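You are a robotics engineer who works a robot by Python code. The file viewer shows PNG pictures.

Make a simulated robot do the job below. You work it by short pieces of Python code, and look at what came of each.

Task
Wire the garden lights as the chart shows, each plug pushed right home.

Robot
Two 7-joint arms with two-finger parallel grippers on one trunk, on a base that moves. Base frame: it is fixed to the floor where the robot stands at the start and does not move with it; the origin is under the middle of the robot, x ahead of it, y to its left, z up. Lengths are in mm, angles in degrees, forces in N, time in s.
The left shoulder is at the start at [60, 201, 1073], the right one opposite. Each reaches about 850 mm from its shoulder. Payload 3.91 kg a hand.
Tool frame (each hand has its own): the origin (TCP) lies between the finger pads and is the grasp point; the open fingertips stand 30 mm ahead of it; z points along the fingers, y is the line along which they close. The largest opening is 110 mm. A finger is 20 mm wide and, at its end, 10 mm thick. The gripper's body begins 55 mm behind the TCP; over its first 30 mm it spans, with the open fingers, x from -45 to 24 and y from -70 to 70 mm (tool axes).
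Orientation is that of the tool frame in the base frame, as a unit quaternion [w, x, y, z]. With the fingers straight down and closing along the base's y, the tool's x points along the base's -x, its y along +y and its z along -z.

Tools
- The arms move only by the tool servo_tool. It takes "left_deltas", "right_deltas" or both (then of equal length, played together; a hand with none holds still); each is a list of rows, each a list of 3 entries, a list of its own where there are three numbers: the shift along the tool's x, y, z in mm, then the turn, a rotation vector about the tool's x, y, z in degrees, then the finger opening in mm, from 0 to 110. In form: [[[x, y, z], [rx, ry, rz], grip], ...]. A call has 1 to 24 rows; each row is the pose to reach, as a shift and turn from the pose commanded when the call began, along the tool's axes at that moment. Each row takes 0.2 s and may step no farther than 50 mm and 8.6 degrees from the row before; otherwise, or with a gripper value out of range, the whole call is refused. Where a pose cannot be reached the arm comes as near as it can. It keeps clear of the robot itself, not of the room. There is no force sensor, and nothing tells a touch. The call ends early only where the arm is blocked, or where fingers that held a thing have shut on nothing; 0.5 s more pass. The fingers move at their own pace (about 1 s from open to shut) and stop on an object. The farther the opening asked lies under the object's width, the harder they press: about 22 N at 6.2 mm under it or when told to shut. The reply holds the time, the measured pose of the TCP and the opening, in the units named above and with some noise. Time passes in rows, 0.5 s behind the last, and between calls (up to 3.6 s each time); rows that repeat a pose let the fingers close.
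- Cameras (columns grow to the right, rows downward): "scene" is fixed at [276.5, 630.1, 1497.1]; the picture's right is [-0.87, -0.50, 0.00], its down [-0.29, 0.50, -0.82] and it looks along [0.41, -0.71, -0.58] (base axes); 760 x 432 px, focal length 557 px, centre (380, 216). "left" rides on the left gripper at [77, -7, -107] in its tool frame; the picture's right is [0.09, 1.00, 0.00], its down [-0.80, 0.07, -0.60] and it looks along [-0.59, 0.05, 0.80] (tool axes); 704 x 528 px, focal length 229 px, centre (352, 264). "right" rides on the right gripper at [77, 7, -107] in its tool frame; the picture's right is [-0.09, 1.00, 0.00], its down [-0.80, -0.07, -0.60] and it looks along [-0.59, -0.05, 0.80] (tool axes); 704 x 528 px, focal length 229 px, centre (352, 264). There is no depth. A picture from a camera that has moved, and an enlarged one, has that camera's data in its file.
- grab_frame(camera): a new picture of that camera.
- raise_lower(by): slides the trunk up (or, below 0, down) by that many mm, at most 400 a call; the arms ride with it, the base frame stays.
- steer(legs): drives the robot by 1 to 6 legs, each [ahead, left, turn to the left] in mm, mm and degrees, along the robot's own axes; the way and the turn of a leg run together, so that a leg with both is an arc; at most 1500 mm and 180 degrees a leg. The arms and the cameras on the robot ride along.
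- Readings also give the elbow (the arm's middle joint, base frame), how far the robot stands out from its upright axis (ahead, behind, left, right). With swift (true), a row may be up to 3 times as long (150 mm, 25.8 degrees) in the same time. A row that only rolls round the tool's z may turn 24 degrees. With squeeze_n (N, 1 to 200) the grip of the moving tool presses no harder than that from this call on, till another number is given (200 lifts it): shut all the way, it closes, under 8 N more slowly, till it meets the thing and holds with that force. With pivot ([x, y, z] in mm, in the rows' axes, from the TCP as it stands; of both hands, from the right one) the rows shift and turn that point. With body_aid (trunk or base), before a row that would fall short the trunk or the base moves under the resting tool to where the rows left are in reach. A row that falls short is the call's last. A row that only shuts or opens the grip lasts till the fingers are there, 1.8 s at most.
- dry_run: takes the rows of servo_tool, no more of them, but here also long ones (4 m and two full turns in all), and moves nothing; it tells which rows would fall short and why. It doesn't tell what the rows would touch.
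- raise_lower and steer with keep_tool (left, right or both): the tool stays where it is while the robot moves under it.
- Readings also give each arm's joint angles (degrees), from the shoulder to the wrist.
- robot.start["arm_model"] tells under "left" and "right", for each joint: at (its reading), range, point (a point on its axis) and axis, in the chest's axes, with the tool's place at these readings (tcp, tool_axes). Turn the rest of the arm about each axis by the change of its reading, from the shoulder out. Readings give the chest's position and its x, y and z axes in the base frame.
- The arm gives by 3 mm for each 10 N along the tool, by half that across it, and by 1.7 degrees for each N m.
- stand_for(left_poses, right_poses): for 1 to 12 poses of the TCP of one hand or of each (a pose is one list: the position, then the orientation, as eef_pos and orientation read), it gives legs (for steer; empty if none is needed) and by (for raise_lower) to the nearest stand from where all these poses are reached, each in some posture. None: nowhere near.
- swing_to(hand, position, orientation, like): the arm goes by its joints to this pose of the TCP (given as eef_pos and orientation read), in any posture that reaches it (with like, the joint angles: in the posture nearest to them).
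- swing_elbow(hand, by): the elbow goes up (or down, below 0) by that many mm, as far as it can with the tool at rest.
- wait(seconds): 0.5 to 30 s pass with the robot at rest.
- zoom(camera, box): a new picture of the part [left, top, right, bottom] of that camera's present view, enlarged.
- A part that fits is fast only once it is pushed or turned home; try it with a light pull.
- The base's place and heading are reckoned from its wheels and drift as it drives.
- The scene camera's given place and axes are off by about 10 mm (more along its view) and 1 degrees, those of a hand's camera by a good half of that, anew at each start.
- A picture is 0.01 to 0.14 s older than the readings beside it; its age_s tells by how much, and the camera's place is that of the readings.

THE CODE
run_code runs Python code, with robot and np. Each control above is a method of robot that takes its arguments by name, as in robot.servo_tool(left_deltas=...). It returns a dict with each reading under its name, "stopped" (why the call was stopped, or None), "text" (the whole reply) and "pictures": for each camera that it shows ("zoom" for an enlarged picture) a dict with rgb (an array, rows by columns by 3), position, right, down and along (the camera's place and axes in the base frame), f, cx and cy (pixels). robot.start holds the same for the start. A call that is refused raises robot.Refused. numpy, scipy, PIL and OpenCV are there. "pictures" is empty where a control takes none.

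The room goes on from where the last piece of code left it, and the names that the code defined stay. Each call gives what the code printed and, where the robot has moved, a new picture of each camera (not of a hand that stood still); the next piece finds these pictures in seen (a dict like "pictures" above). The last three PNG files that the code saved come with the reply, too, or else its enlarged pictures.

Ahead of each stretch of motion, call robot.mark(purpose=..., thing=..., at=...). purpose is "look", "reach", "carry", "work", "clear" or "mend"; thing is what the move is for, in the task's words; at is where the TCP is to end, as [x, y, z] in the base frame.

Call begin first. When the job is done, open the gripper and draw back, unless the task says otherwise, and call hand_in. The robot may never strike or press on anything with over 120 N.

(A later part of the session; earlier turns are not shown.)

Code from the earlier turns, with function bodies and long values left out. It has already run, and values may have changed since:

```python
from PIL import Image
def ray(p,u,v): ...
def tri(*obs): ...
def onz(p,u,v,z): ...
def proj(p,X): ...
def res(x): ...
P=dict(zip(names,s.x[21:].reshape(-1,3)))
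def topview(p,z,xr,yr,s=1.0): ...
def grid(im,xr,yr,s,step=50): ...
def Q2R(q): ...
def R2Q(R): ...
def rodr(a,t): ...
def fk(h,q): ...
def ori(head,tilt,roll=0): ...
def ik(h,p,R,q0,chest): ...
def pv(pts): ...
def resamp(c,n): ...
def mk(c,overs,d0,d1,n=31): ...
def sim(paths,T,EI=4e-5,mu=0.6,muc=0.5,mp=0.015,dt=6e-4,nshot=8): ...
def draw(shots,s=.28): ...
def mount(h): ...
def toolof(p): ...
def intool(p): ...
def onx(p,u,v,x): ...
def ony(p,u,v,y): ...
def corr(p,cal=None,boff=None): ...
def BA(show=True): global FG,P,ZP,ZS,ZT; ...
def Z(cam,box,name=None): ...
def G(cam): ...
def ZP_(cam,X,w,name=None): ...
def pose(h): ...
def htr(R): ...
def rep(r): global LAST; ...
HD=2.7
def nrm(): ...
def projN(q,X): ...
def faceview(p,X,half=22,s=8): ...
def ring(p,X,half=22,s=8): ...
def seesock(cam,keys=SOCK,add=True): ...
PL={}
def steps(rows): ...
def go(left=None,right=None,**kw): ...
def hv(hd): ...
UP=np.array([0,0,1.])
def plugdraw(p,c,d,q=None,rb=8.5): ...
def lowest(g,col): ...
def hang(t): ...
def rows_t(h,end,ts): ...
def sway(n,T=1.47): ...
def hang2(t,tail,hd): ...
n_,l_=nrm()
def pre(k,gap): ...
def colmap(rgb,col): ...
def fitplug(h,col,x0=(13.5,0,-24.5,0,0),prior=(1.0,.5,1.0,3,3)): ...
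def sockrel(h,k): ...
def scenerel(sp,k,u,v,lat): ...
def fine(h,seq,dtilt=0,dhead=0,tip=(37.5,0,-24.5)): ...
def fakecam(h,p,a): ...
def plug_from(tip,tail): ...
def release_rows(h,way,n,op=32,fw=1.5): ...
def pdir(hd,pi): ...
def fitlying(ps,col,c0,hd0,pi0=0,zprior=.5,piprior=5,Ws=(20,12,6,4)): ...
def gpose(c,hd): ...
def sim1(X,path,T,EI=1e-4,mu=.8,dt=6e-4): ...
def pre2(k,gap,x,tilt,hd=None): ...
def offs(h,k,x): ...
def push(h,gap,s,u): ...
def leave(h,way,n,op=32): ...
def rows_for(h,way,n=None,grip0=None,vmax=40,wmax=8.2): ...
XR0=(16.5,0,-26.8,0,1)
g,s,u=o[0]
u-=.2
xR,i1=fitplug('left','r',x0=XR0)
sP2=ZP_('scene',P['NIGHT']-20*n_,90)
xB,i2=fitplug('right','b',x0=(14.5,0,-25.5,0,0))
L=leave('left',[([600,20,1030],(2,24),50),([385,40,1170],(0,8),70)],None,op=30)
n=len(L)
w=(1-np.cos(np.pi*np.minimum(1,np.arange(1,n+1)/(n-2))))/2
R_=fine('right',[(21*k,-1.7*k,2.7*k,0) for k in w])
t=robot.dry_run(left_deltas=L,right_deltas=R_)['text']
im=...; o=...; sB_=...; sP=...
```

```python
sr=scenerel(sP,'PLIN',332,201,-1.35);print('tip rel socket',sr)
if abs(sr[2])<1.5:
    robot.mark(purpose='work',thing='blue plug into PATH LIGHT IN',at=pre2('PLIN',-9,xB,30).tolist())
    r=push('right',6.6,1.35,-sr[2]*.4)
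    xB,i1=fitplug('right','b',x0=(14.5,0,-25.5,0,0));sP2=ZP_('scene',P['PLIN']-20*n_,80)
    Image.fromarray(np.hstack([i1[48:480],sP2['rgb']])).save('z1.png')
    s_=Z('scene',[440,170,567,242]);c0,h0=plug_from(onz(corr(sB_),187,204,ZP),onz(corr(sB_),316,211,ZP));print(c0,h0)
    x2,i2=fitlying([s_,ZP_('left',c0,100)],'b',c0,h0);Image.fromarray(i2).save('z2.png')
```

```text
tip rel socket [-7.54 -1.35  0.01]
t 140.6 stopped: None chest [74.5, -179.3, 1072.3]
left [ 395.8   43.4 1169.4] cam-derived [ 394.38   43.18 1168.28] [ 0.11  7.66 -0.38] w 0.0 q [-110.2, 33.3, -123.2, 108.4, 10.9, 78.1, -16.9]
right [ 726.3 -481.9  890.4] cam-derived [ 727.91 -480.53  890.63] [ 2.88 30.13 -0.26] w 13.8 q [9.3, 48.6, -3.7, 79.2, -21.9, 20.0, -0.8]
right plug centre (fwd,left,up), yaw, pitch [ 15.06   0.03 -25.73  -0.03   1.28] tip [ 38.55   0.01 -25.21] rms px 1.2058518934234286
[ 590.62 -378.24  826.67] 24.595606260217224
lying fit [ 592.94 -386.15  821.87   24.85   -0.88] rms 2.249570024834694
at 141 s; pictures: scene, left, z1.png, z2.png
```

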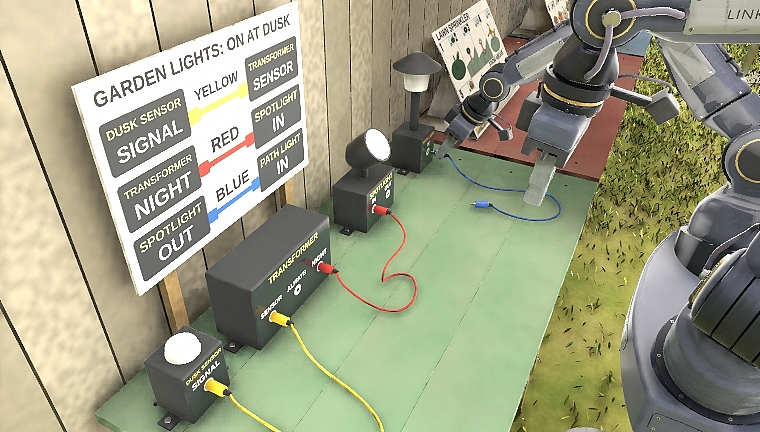

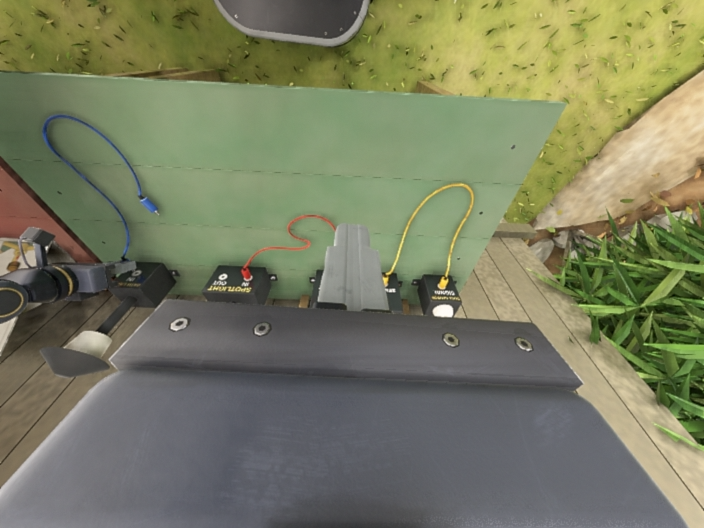

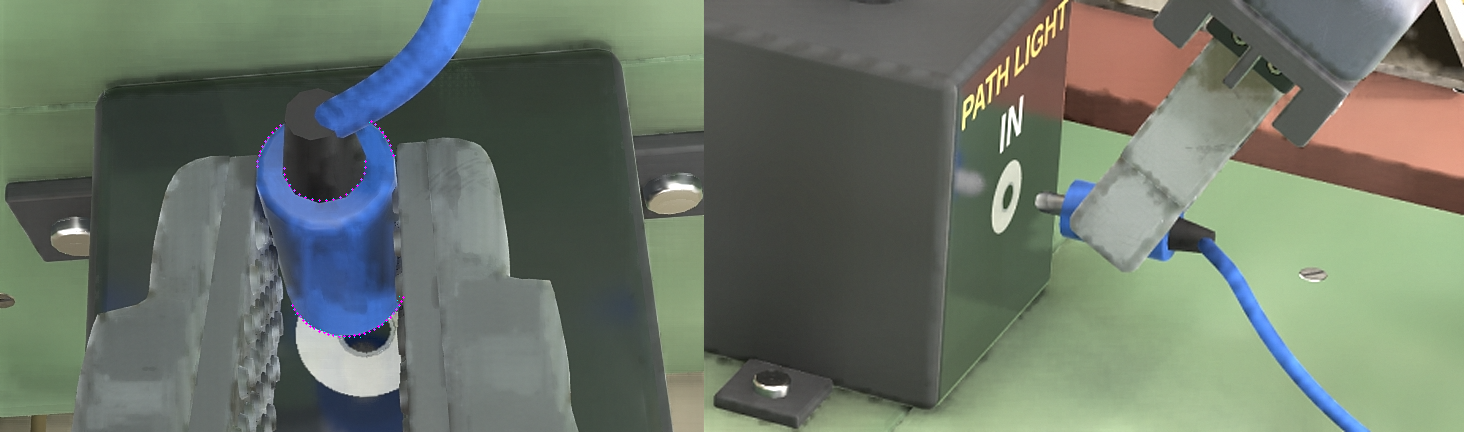

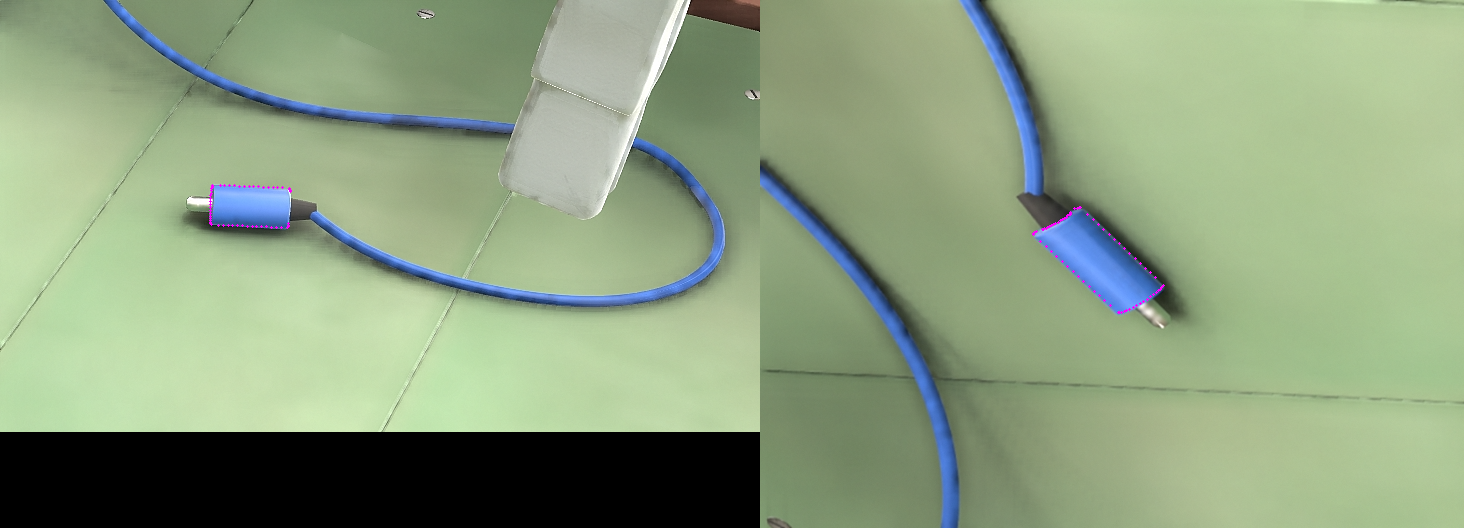

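```python
def push(h,gap,s,u):
    hm=gap+9
    return go(**{h:fine(h,[(min(gap-1,gap*.6),s,u,0),(gap+2,s,u,0),(gap+6,s,u,0),(hm+2,s,u,0),(hm+6,s,u,0),(hm+8.5,s,u,0),(hm+6,s,u,0),(hm+.5,s,u,0),(hm-2.5,s,u,0)])})
o,im=offs('right','PLIN',xB);g,s,u=(o[0]+o[1])/2
robot.mark(purpose='work',thing='blue plug into PATH LIGHT IN',at=pre2('PLIN',-9,xB,30).tolist())
r=push('right',g,s,u)
xB,i1=fitplug('right','b',x0=(14.5,0,-25.5,0,0));sP2=ZP_('scene',P['PLIN']-20*n_,80)
Image.fromarray(np.hstack([i1[48:480],sP2['rgb']])).save('z1.png')
s_=Z('scene',[440,170,567,242]);x2,i2=fitlying([s_],'b',c0,h0,piprior=1);Image.fromarray(i2).save('z2.png')
```

```text
PLIN ring [ 44.86   1.29 -25.65] r 9.58 by size [ 45.18   1.28 -25.79] | hole [ 44.86   1.32 -25.74] r 3.29
socket minus tip (fwd,left,up) [array([ 6.6 ,  1.3 , -0.03]), array([ 6.92,  1.28, -0.17])]
t 142.8 stopped: None chest [75.1, -179.0, 1072.8]
left [ 395.3   42.8 1169.1] cam-derived [ 395.8    44.13 1167.22] [ 0.22  7.56 -0.39] w 0.0 q [-110.4, 33.5, -123.5, 108.4, 10.9, 78.3, -17.0]
right [ 744.1 -478.7  889. ] cam-derived [ 745.34 -478.36  889.85] [ 2.8  30.37 -0.24] w 13.8 q [9.0, 50.7, -3.4, 75.3, -21.6, 21.6, -0.9]
right plug centre (fwd,left,up), yaw, pitch [ 14.98   0.03 -25.76   0.09   1.12] tip [ 38.47   0.07 -25.3 ] rms px 1.0531850969913792
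lying fit [ 590.65 -377.74  826.69   22.54   -0.28] rms 1.724414730115422
at 143 s; pictures: scene, right, z1.png, z2.png
```

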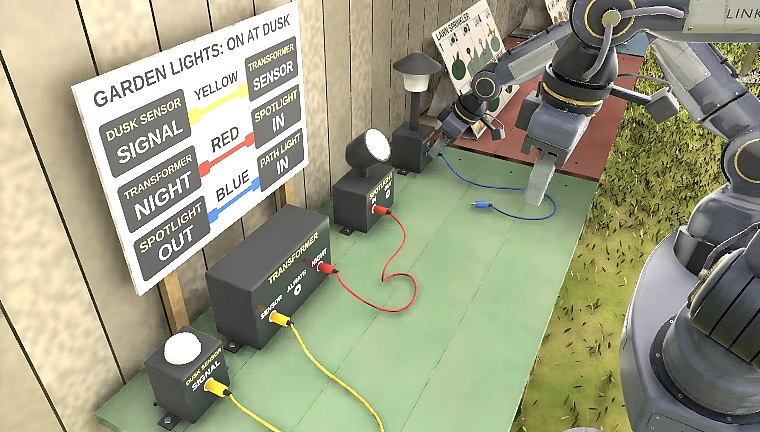

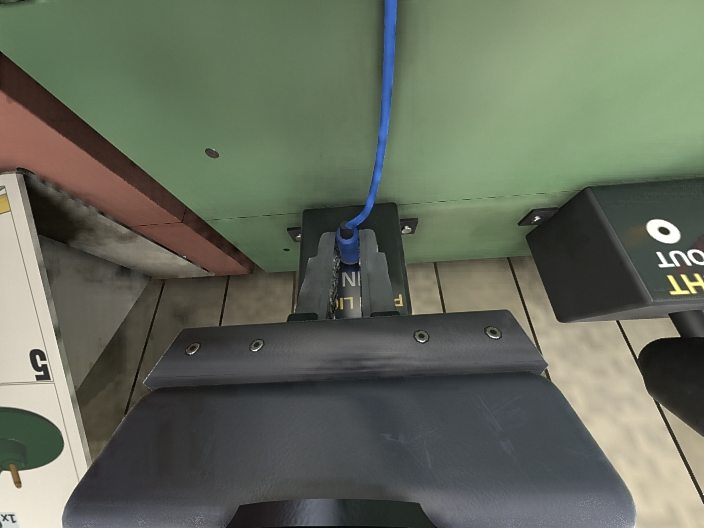

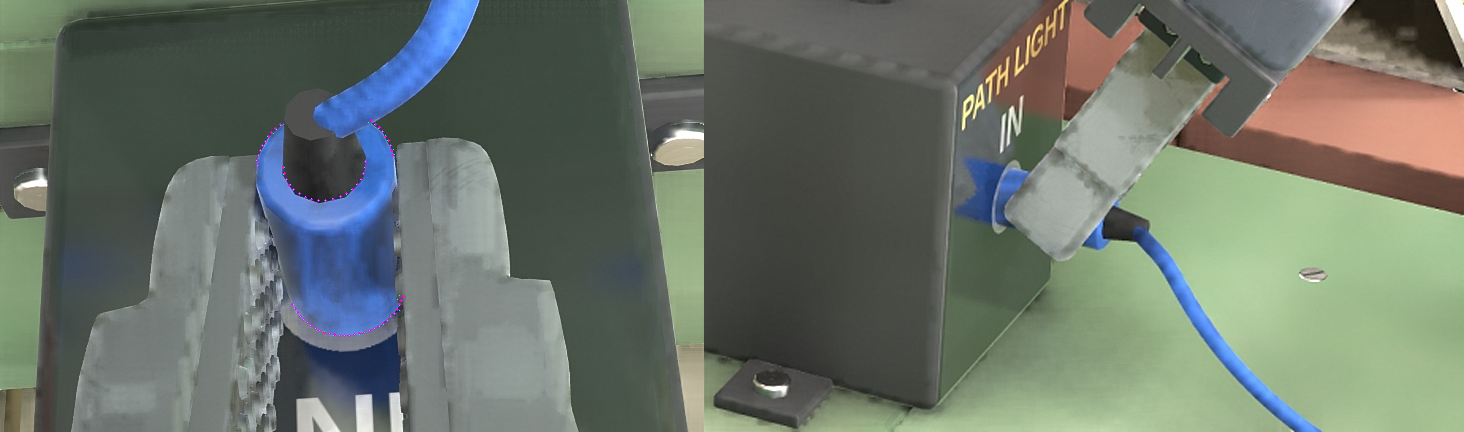

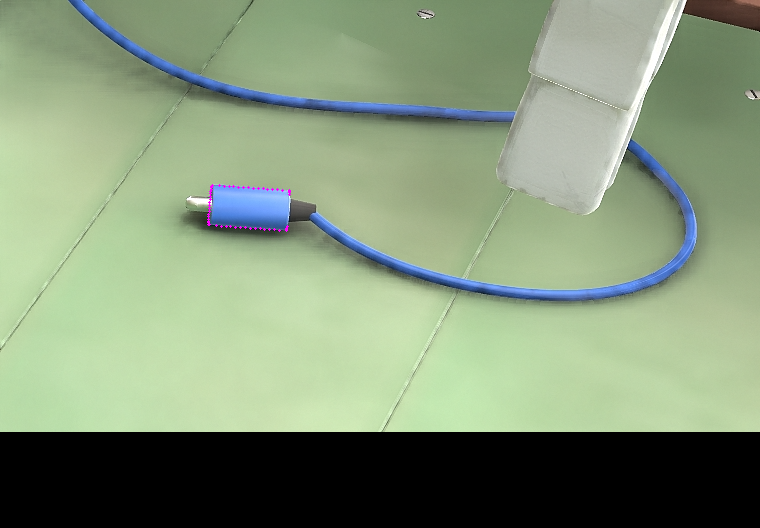

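```python
PL['B1']=(np.array([590.5,-380,ZP]),24.5);gB=gpose(*PL['B1'])
R_=leave('right',[([660,-440,938],(13,30),30),(gB+50*UP,(24.5,30),30)],None,op=30)
print(len(R_),steps(R_));t=robot.dry_run(right_deltas=R_)['text'];print(t)
if t.startswith('every'):
    robot.mark(purpose='clear',thing='blue plug in PATH LIGHT IN',at=[735,-479,920])
    r=go(right=[[[0,0,0],[0,0,0],30]])
    robot.mark(purpose='reach',thing='second blue plug',at=gB.tolist())
    r=go(right=R_)
    rR=ZP_('right',PL['B1'][0]+8*UP,150);xl,im=fitlying([rR],'b',*PL['B1'],piprior=2,Ws=(30,20,12,6,4));Image.fromarray(im).save('z1.png')
    sP=ZP_('scene',P['PLIN']-15*n_,80,'z2.png')
```

```text
8 (np.float64(36.6), np.float64(4.8))
every row is in reach
t 143.8 stopped: None chest [73.7, -178.2, 1072.3]
left [ 396.7   42.9 1169. ] cam-derived [ 395.29   42.97 1167.33] [ 0.16  7.5  -0.31] w 0.0 q [-110.3, 33.4, -123.3, 108.4, 10.8, 78.2, -17.0]
right [ 740.5 -477.7  890.5] cam-derived [ 740.6  -477.78  890.35] [ 2.79 30.23 -0.22] w 30.0 q [9.0, 50.4, -3.4, 75.7, -21.6, 21.8, -0.9]
t 145.7 stopped: None chest [73.3, -178.1, 1072.3]
left [ 396.6   43.1 1169.1] cam-derived [ 395.22   43.16 1167.46] [ 0.16  7.52 -0.32] w 0.0 q [-110.2, 33.3, -123.2, 108.3, 10.8, 78.2, -16.9]
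right [ 572.8 -385.8  903. ] cam-derived [ 573.54 -386.21  900.22] [24.44 29.56 -0.03] w 30.0 q [6.4, 32.1, -0.5, 114.9, -26.8, 6.3, -9.9]
lying fit [ 589.42 -382.52  826.53   23.32    0.08] rms 1.105815089121863
at 146 s; pictures: scene, right, z1.png, z2.png
```

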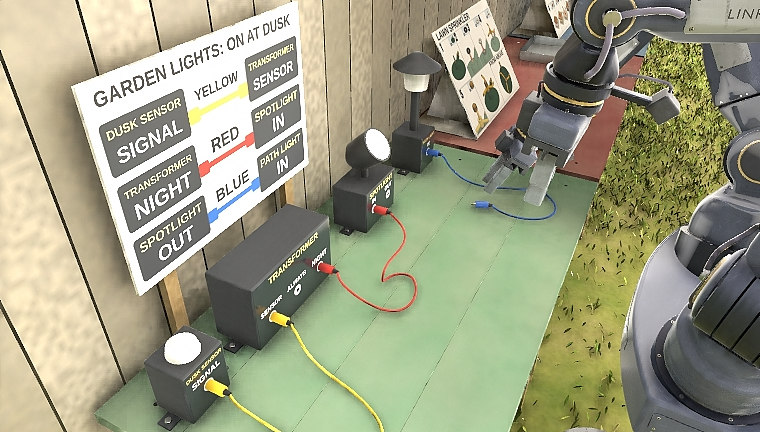

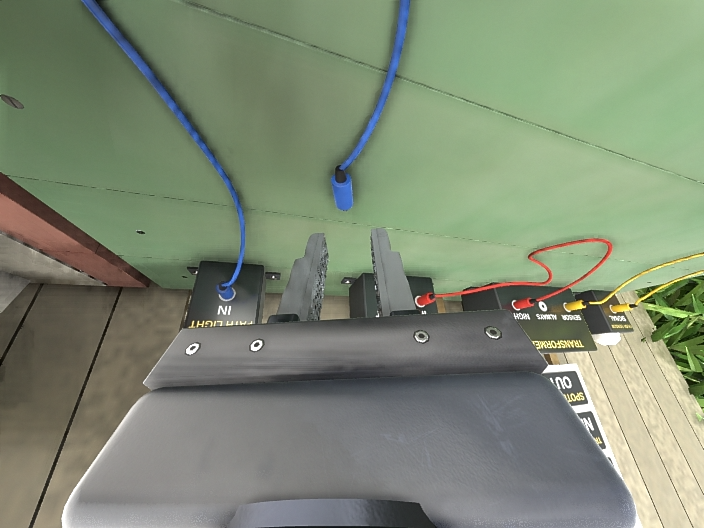

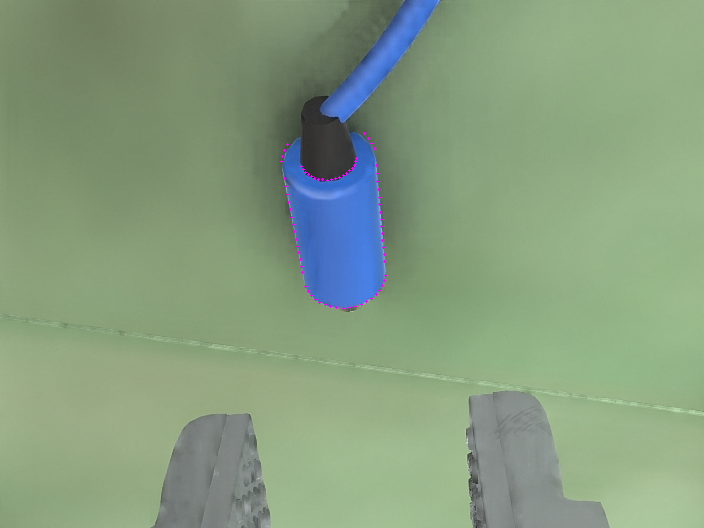

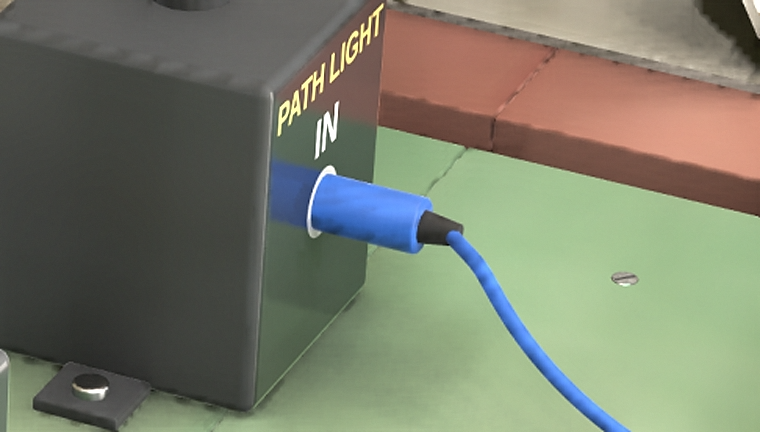

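```python
PL['B1']=(xl[:3],xl[3]);gB=gpose(*PL['B1']);print(gB)
R_=rows_for('right',[(gB+24*UP,(PL['B1'][1],30),29),(gB,(PL['B1'][1],30),28)],5);print(steps(R_))
R_.append([R_[-1][0],R_[-1][1],0])
robot.mark(purpose='reach',thing='second blue plug',at=gB.tolist())
r=go(right=R_)
xB,i1=fitplug('right','b',x0=(14.5,0,-25,0,0));Image.fromarray(i1).save('z3.png')
if 12.5<r['right_gripper_width']<15 and abs(xB[4])<4 and abs(xB[2]+24.5)<3:
    e=pre2('SPOUT',18,xB,30)+.4*UP;print(e)
    R_=rows_for('right',[([586,-380,885],(22,30),0),([640,-300,905],(10,30),0),(e-14*n_+[0,-3,2],(HD+.5,30),0),(e,(HD,30),0)],vmax=32)
    print(len(R_),steps(R_));t=robot.dry_run(right_deltas=R_)['text'];print(t)
    if t.startswith('every'):
        robot.mark(purpose='carry',thing='second blue plug to SPOTLIGHT OUT',at=e.tolist())
        r=go(right=R_)
        xB,i1=fitplug('right','b',x0=(14.5,0,-25,0,0));o,im=offs('right','SPOUT',xB);Image.fromarray(im).save('z1.png')
        sP=ZP_('scene',P['SPOUT']-20*n_,90,'z2.png')
```

```text
[ 577.02 -387.86  851.  ]
(np.float64(15.5), np.float64(0.6))
t 147.7 stopped: None chest [73.4, -178.1, 1072.3]
left [ 396.6   43.1 1169.1] cam-derived [ 395.22   43.16 1167.46] [ 0.17  7.52 -0.32] w 0.0 q [-110.2, 33.3, -123.2, 108.3, 10.8, 78.2, -16.9]
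right [ 575.9 -387.   854. ] cam-derived [ 577.48 -387.05  853.78] [23.61 30.18  0.26] w 13.7 q [6.1, 40.0, -4.6, 114.1, -27.2, -2.4, -10.0]
right plug centre (fwd,left,up), yaw, pitch [ 16.     0.04 -27.44  -0.1    0.55] tip [ 39.5    0.   -27.22] rms px 1.2322966038733538
[ 705.27 -262.39  892.32]
9 (np.float64(29.3), np.float64(3.7))
every row is in reach
t 149.9 stopped: None chest [73.8, -178.4, 1073.7]
left [ 396.5   44.5 1168.6] cam-derived [ 393.85   43.05 1169.53] [ 0.03  7.7  -0.5 ] w 0.0 q [-110.3, 33.4, -123.3, 108.4, 10.9, 78.2, -17.0]
right [ 704.7 -264.1  890.4] cam-derived [ 705.04 -264.03  892.17] [ 2.37 29.97  0.05] w 13.7 q [-30.1, 58.5, -27.9, 84.3, -6.8, 16.2, 18.1]
right plug centre (fwd,left,up), yaw, pitch [ 16.16  -0.09 -27.63  -0.53   0.4 ] tip [ 39.66  -0.31 -27.46] rms px 1.1370468773993216
SPOUT ring [ 57.52   0.75 -27.12] r 9.61 by size [ 57.28   0.76 -27.02] | hole [ 57.52   0.82 -27.2 ] r 3.27
socket minus tip (fwd,left,up) [array([18.16,  0.94,  0.73]), array([17.93,  0.96,  0.83])]
at 150 s; pictures: scene, right, z3.png, z1.png, z2.png
```

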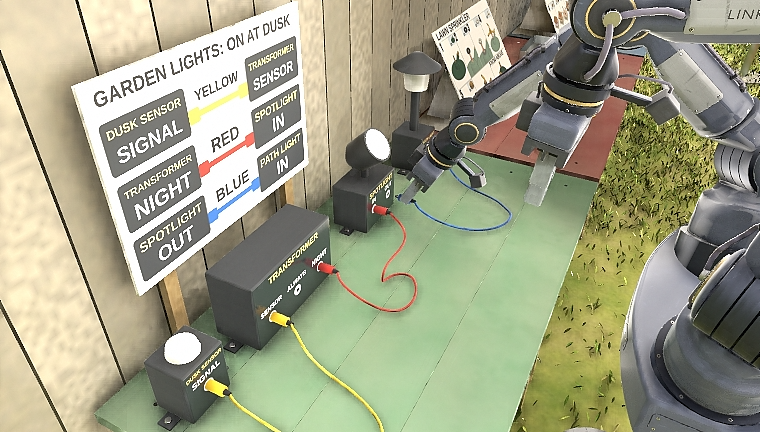

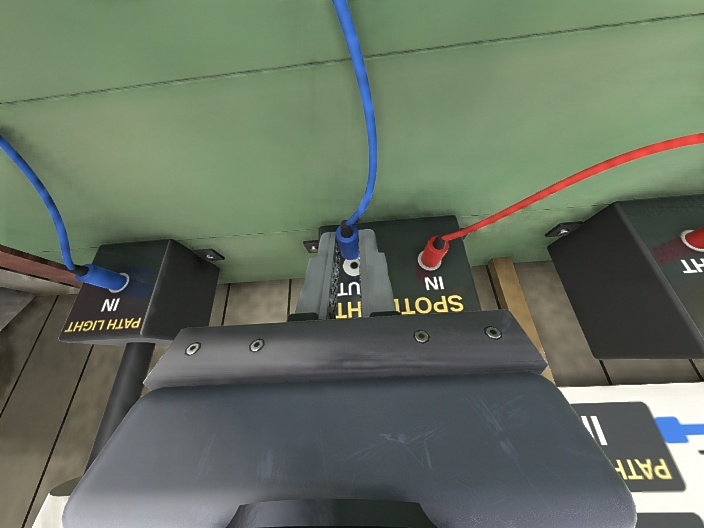

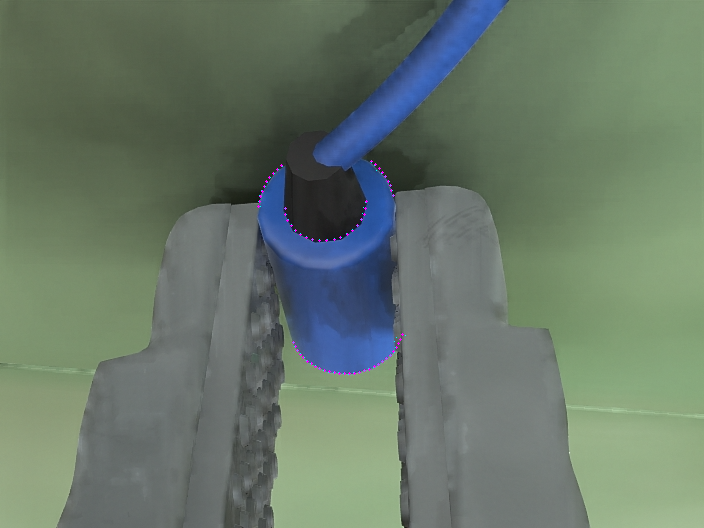

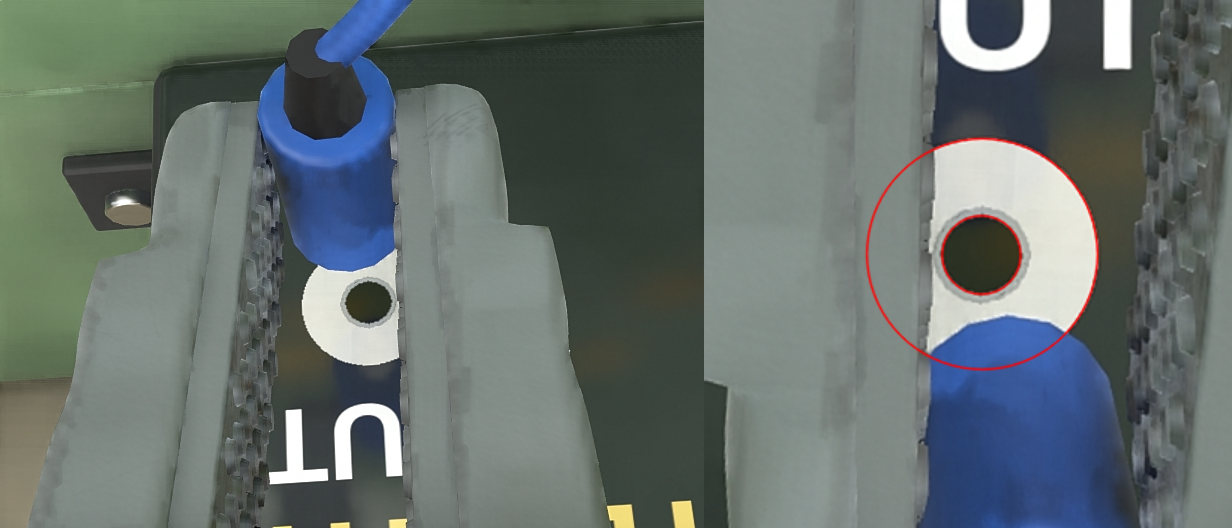

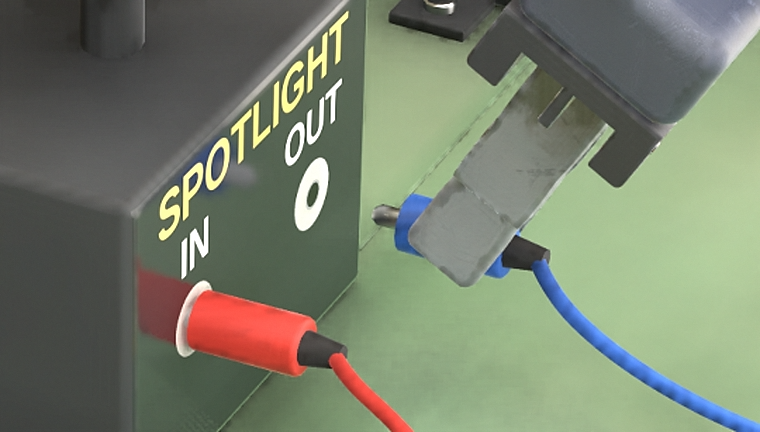

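```python
print('tip rel socket',scenerel(sP,'SPOUT',375,213,-.9))
XB0=(15,0,-27,0,0)
robot.mark(purpose='work',thing='blue plug into SPOTLIGHT OUT',at=pre2('SPOUT',-9,xB,30).tolist())
r=go(right=fine('right',[(5,.2,.4,0),(10.5,.3,.7,0),(14,.3,.7,0)],dtilt=.3,dhead=.3))
o,im=offs('right','SPOUT',xB);Image.fromarray(im).save('z1.png')
sP=ZP_('scene',P['SPOUT']-20*n_,90,'z2.png')
g,s,u=o[0]
if abs(s)<1.8 and abs(u)<1.8 and 2<g<7 and np.linalg.norm(o[0]-o[1])<2:
    r=push('right',g+.4,s,u)
    xB,i1=fitplug('right','b',x0=XB0);sP2=ZP_('scene',P['SPOUT']-20*n_,90)
    Image.fromarray(np.hstack([i1[48:480],sP2['rgb']])).save('z3.png')
```

```text
tip rel socket [-17.39  -0.9   -0.99]
t 150.8 stopped: None chest [73.8, -178.4, 1073.7]
left [ 396.5   44.5 1168.6] cam-derived [ 393.93   43.14 1169.51] [ 0.03  7.69 -0.51] w 0.0 q [-110.3, 33.4, -123.3, 108.4, 10.8, 78.2, -17.0]
right [ 719.  -261.2  892.1] cam-derived [ 719.49 -261.03  891.08] [ 2.55 30.43 -0.29] w 13.7 q [-29.4, 59.8, -27.7, 81.1, -6.9, 17.4, 17.8]
SPOUT ring [ 42.72  -0.5  -28.25] r 9.45 by size [ 45.35  -0.66 -29.48] | hole [ 42.71  -0.26 -30.4 ] r 5.11
socket minus tip (fwd,left,up) [array([ 3.36, -0.2 , -0.36]), array([ 6.  , -0.38, -1.56])]
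at 151 s; pictures: scene, right, z1.png, z2.png
```

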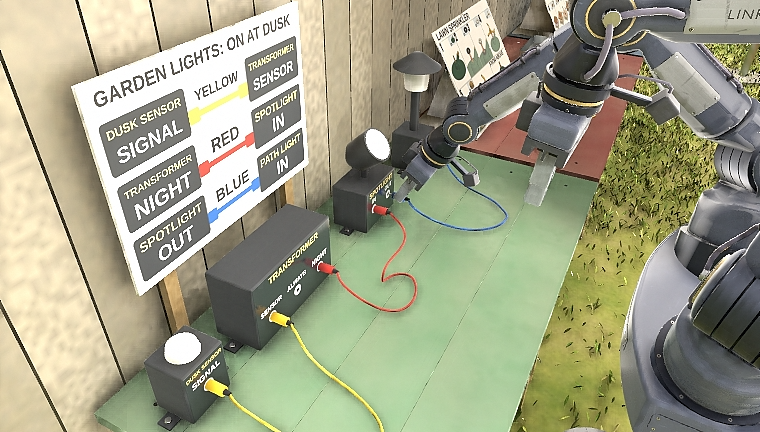

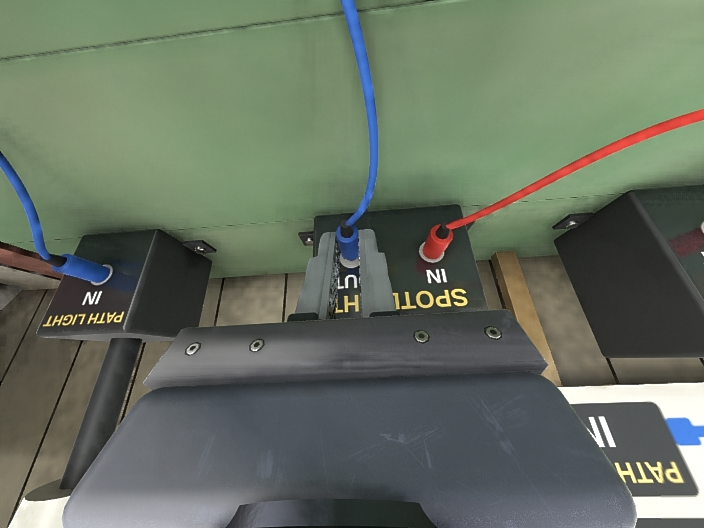

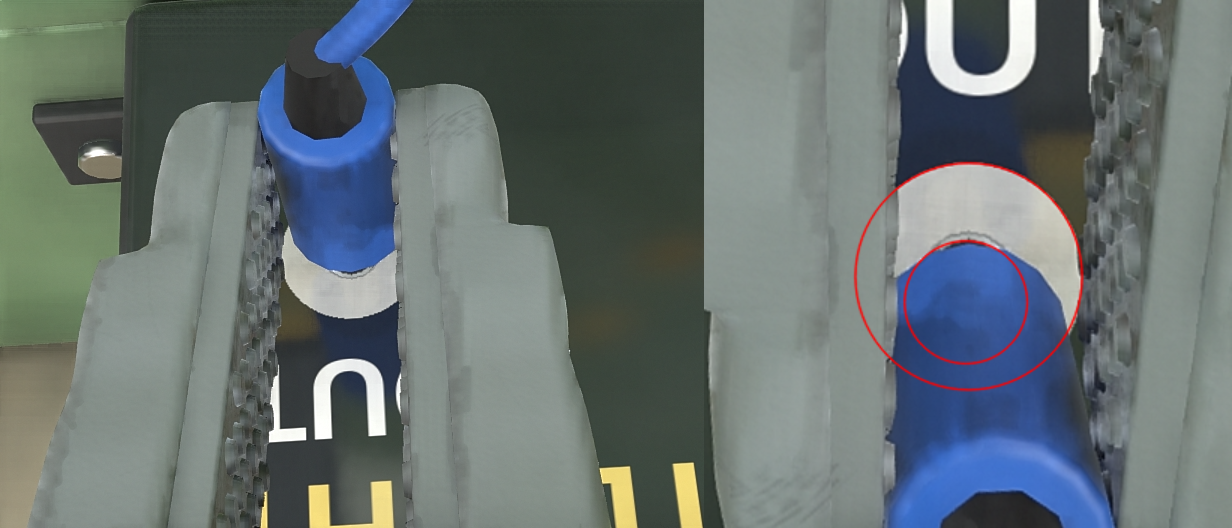

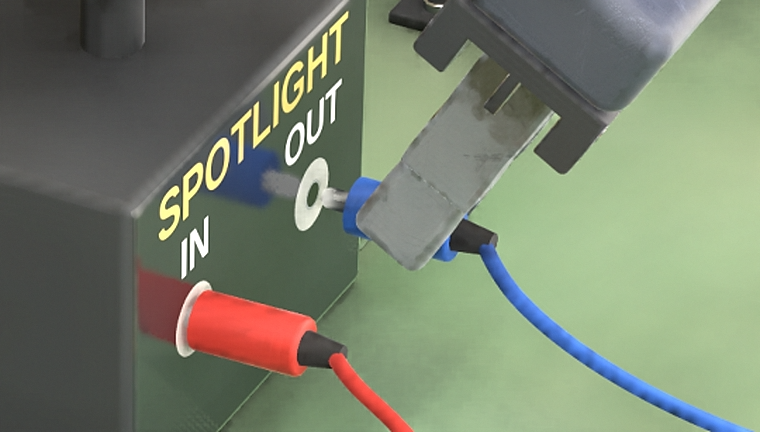

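```python
print('tip rel socket',scenerel(sP,'SPOUT',323,196,.2))
r=push('right',3.6,-.2,-.4)
xB,i1=fitplug('right','b',x0=XB0);sP2=ZP_('scene',P['SPOUT']-20*n_,90)
Image.fromarray(np.hstack([i1[48:480],sP2['rgb']])).save('z1.png')
```

```text
tip rel socket [-3.39  0.2   0.52]
t 152.9 stopped: None chest [73.8, -178.7, 1073.2]
left [ 395.8   43.6 1168.9] cam-derived [ 397.41   44.06 1168.12] [ 0.16  7.63 -0.43] w 0.0 q [-110.2, 33.3, -123.2, 108.3, 10.8, 78.2, -16.9]
right [ 731.7 -261.3  891.9] cam-derived [ 731.81 -261.41  891.22] [ 2.54 30.47 -0.03] w 13.7 q [-27.9, 60.9, -26.8, 78.0, -6.8, 18.8, 17.2]
right plug centre (fwd,left,up), yaw, pitch [ 16.36  -0.04 -27.71  -0.23   1.07] tip [ 39.85  -0.13 -27.27] rms px 1.1945290539311
at 153 s; pictures: scene, right, z1.png
```

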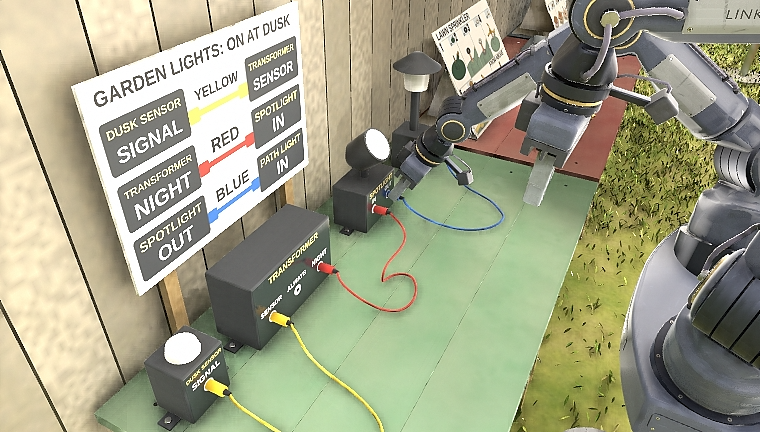

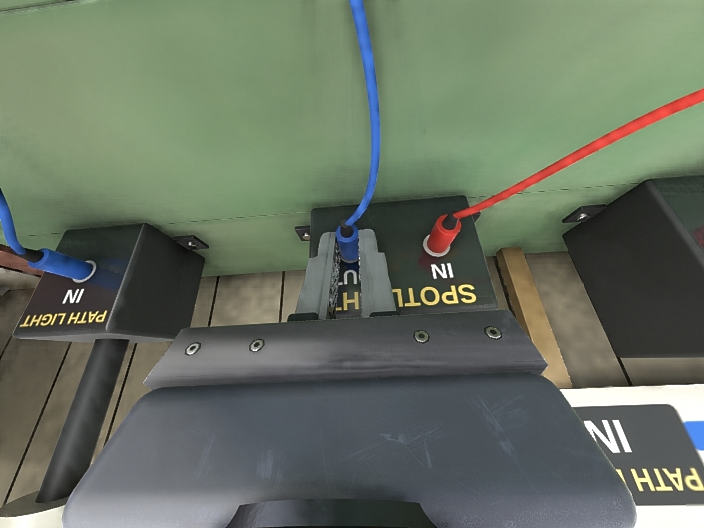

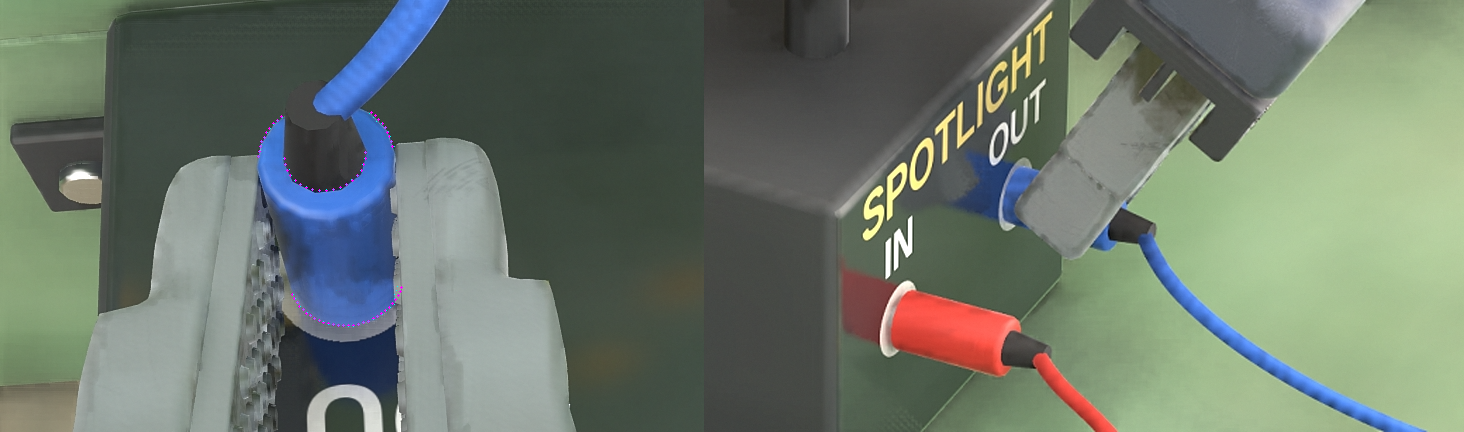

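```python
R_=leave('right',[([630,-295,1010],(2,27),55),([500,-350,1120],(0,20),80)],None,op=30)
L=[[[0,0,0],[0,0,0],float(min(80,12*(i+1)))] for i in range(len(R_))]
print(len(R_),steps(R_));t=robot.dry_run(left_deltas=L,right_deltas=R_)['text'];print(t)
if t.startswith('every'):
    robot.mark(purpose='clear',thing='blue plug in SPOTLIGHT OUT',at=[500,-350,1120])
    r=go(right=[[[0,0,0],[0,0,0],30]])
    r=go(left=L,right=R_)
    ims=[]
    for k in('SIG','SENS','NIGHT','SPIN','SPOUT','PLIN'):
        p=ZP_('scene',P[k]-15*n_,90);ims.append(p['rgb'][:,130:630])
    Image.fromarray(np.vstack([np.hstack(ims[:3]),np.hstack(ims[3:])])).save('z1.png')
    ims=[]
    for k in('SIG','SENS','NIGHT','SPIN','SPOUT','PLIN'):
        p=ZP_('left' if k in('SIG',) else 'right',P[k]-15*n_,80);ims.append(p['rgb'][48:480,102:602][::-1,::-1])
    Image.fromarray(np.vstack([np.hstack(ims[:3]),np.hstack(ims[3:])])).save('z2.png')
```

```text
11 (np.float64(37.4), np.float64(1.7))
every row is in reach
t 153.8 stopped: None chest [73.9, -178.1, 1073.2]
left [ 395.7   44.5 1168.8] cam-derived [ 395.27   43.36 1168.6 ] [ 0.16  7.48 -0.38] w 0.0 q [-110.3, 33.4, -123.3, 108.4, 10.8, 78.2, -17.0]
right [ 728.6 -260.5  891.6] cam-derived [ 729.   -260.22  892.03] [ 2.66 30.57  0.01] w 30.6 q [-28.2, 60.7, -26.9, 78.6, -6.8, 18.5, 17.3]
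t 156.5 stopped: None chest [73.3, -178.4, 1072.0]
left [ 394.1   42.9 1169.4] cam-derived [ 396.12   43.61 1169.93] [ 0.01  7.57 -0.32] w 79.7 q [-110.0, 33.3, -122.9, 108.2, 10.8, 78.3, -16.9]
right [ 495.7 -352.6 1121.8] cam-derived [ 498.15 -352.3  1119.84] [ 0.08 19.83  0.22] w 79.6 q [-55.9, 5.1, -37.8, 108.2, -25.7, 56.6, 27.1]
at 156 s; pictures: scene, right, left, z1.png, z2.png
```

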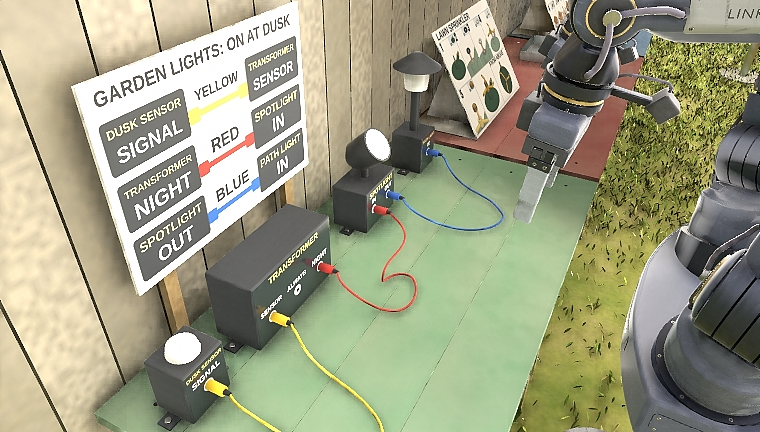

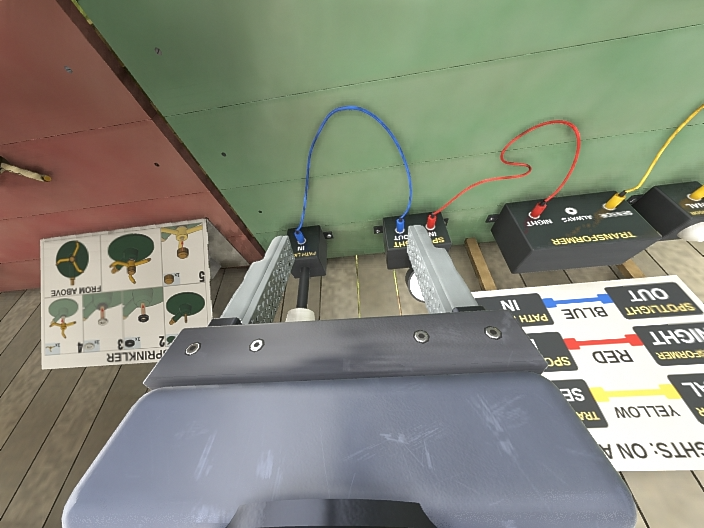

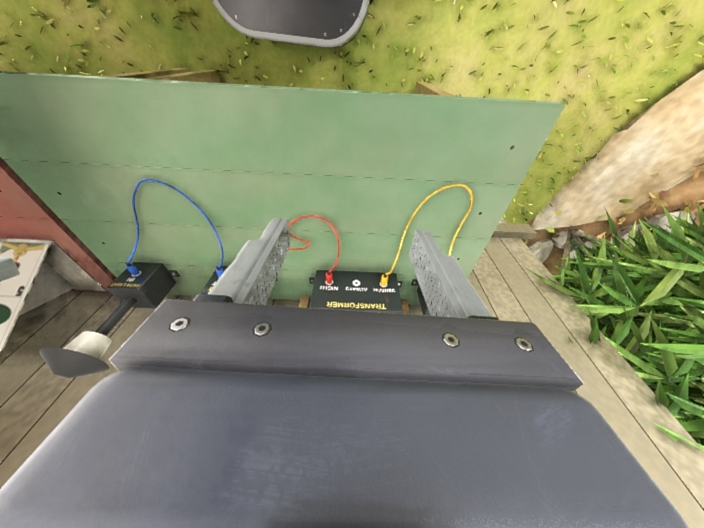

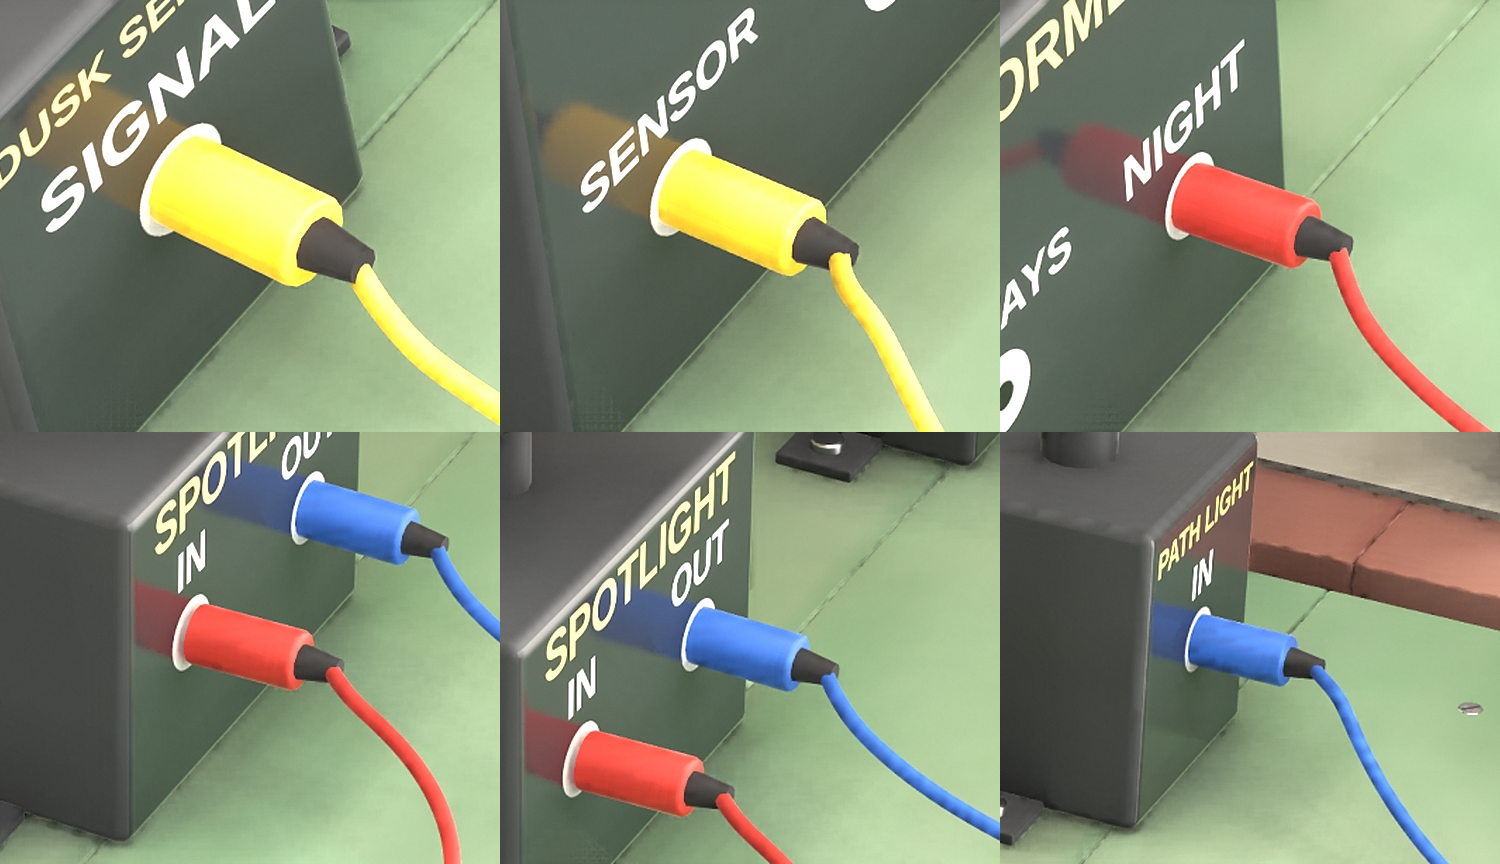

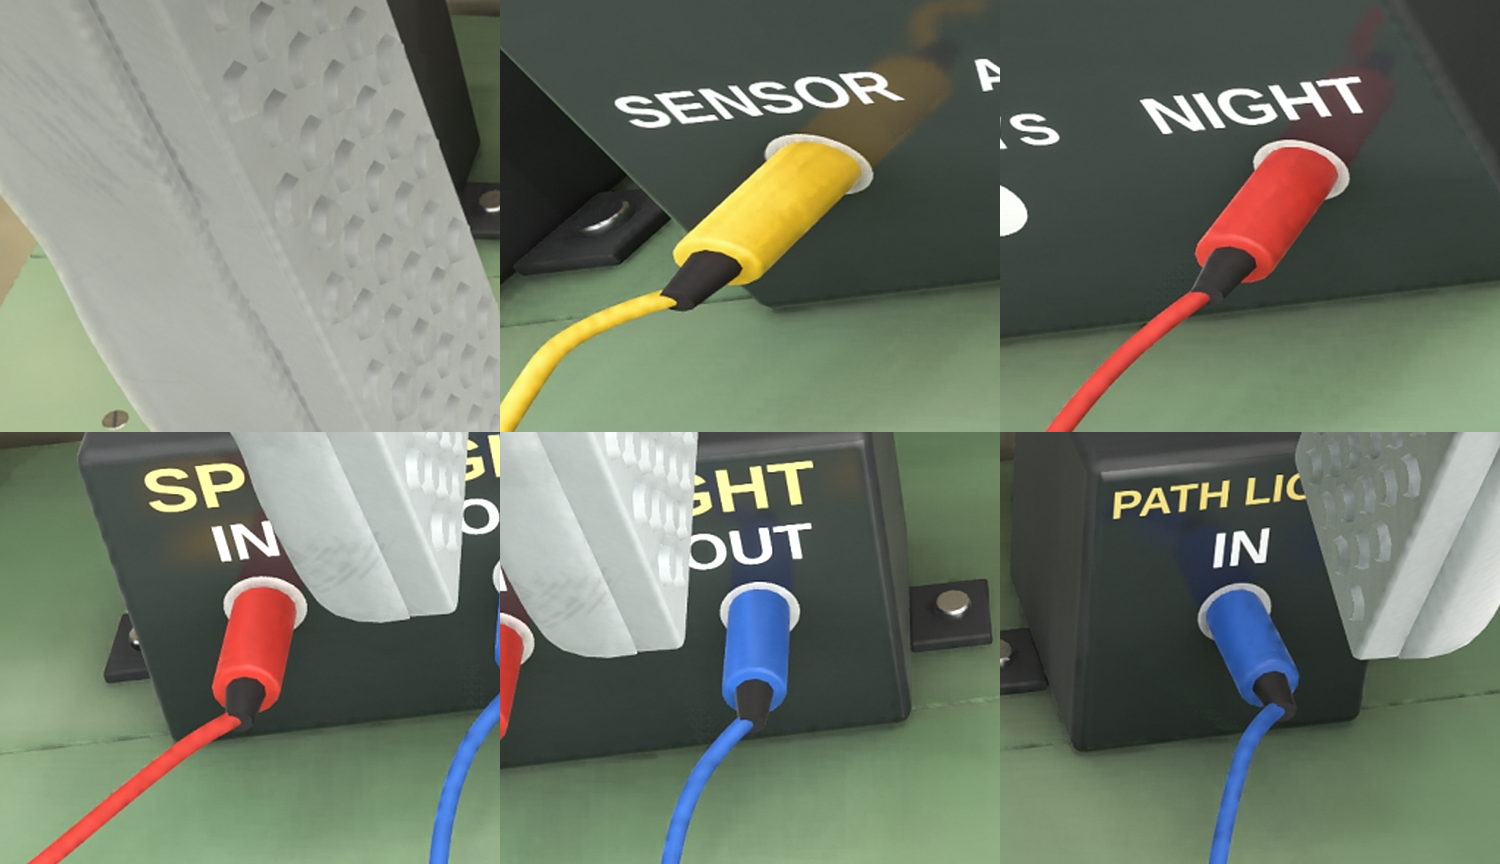

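Request:
hand_in()

```text
Handed in.
```

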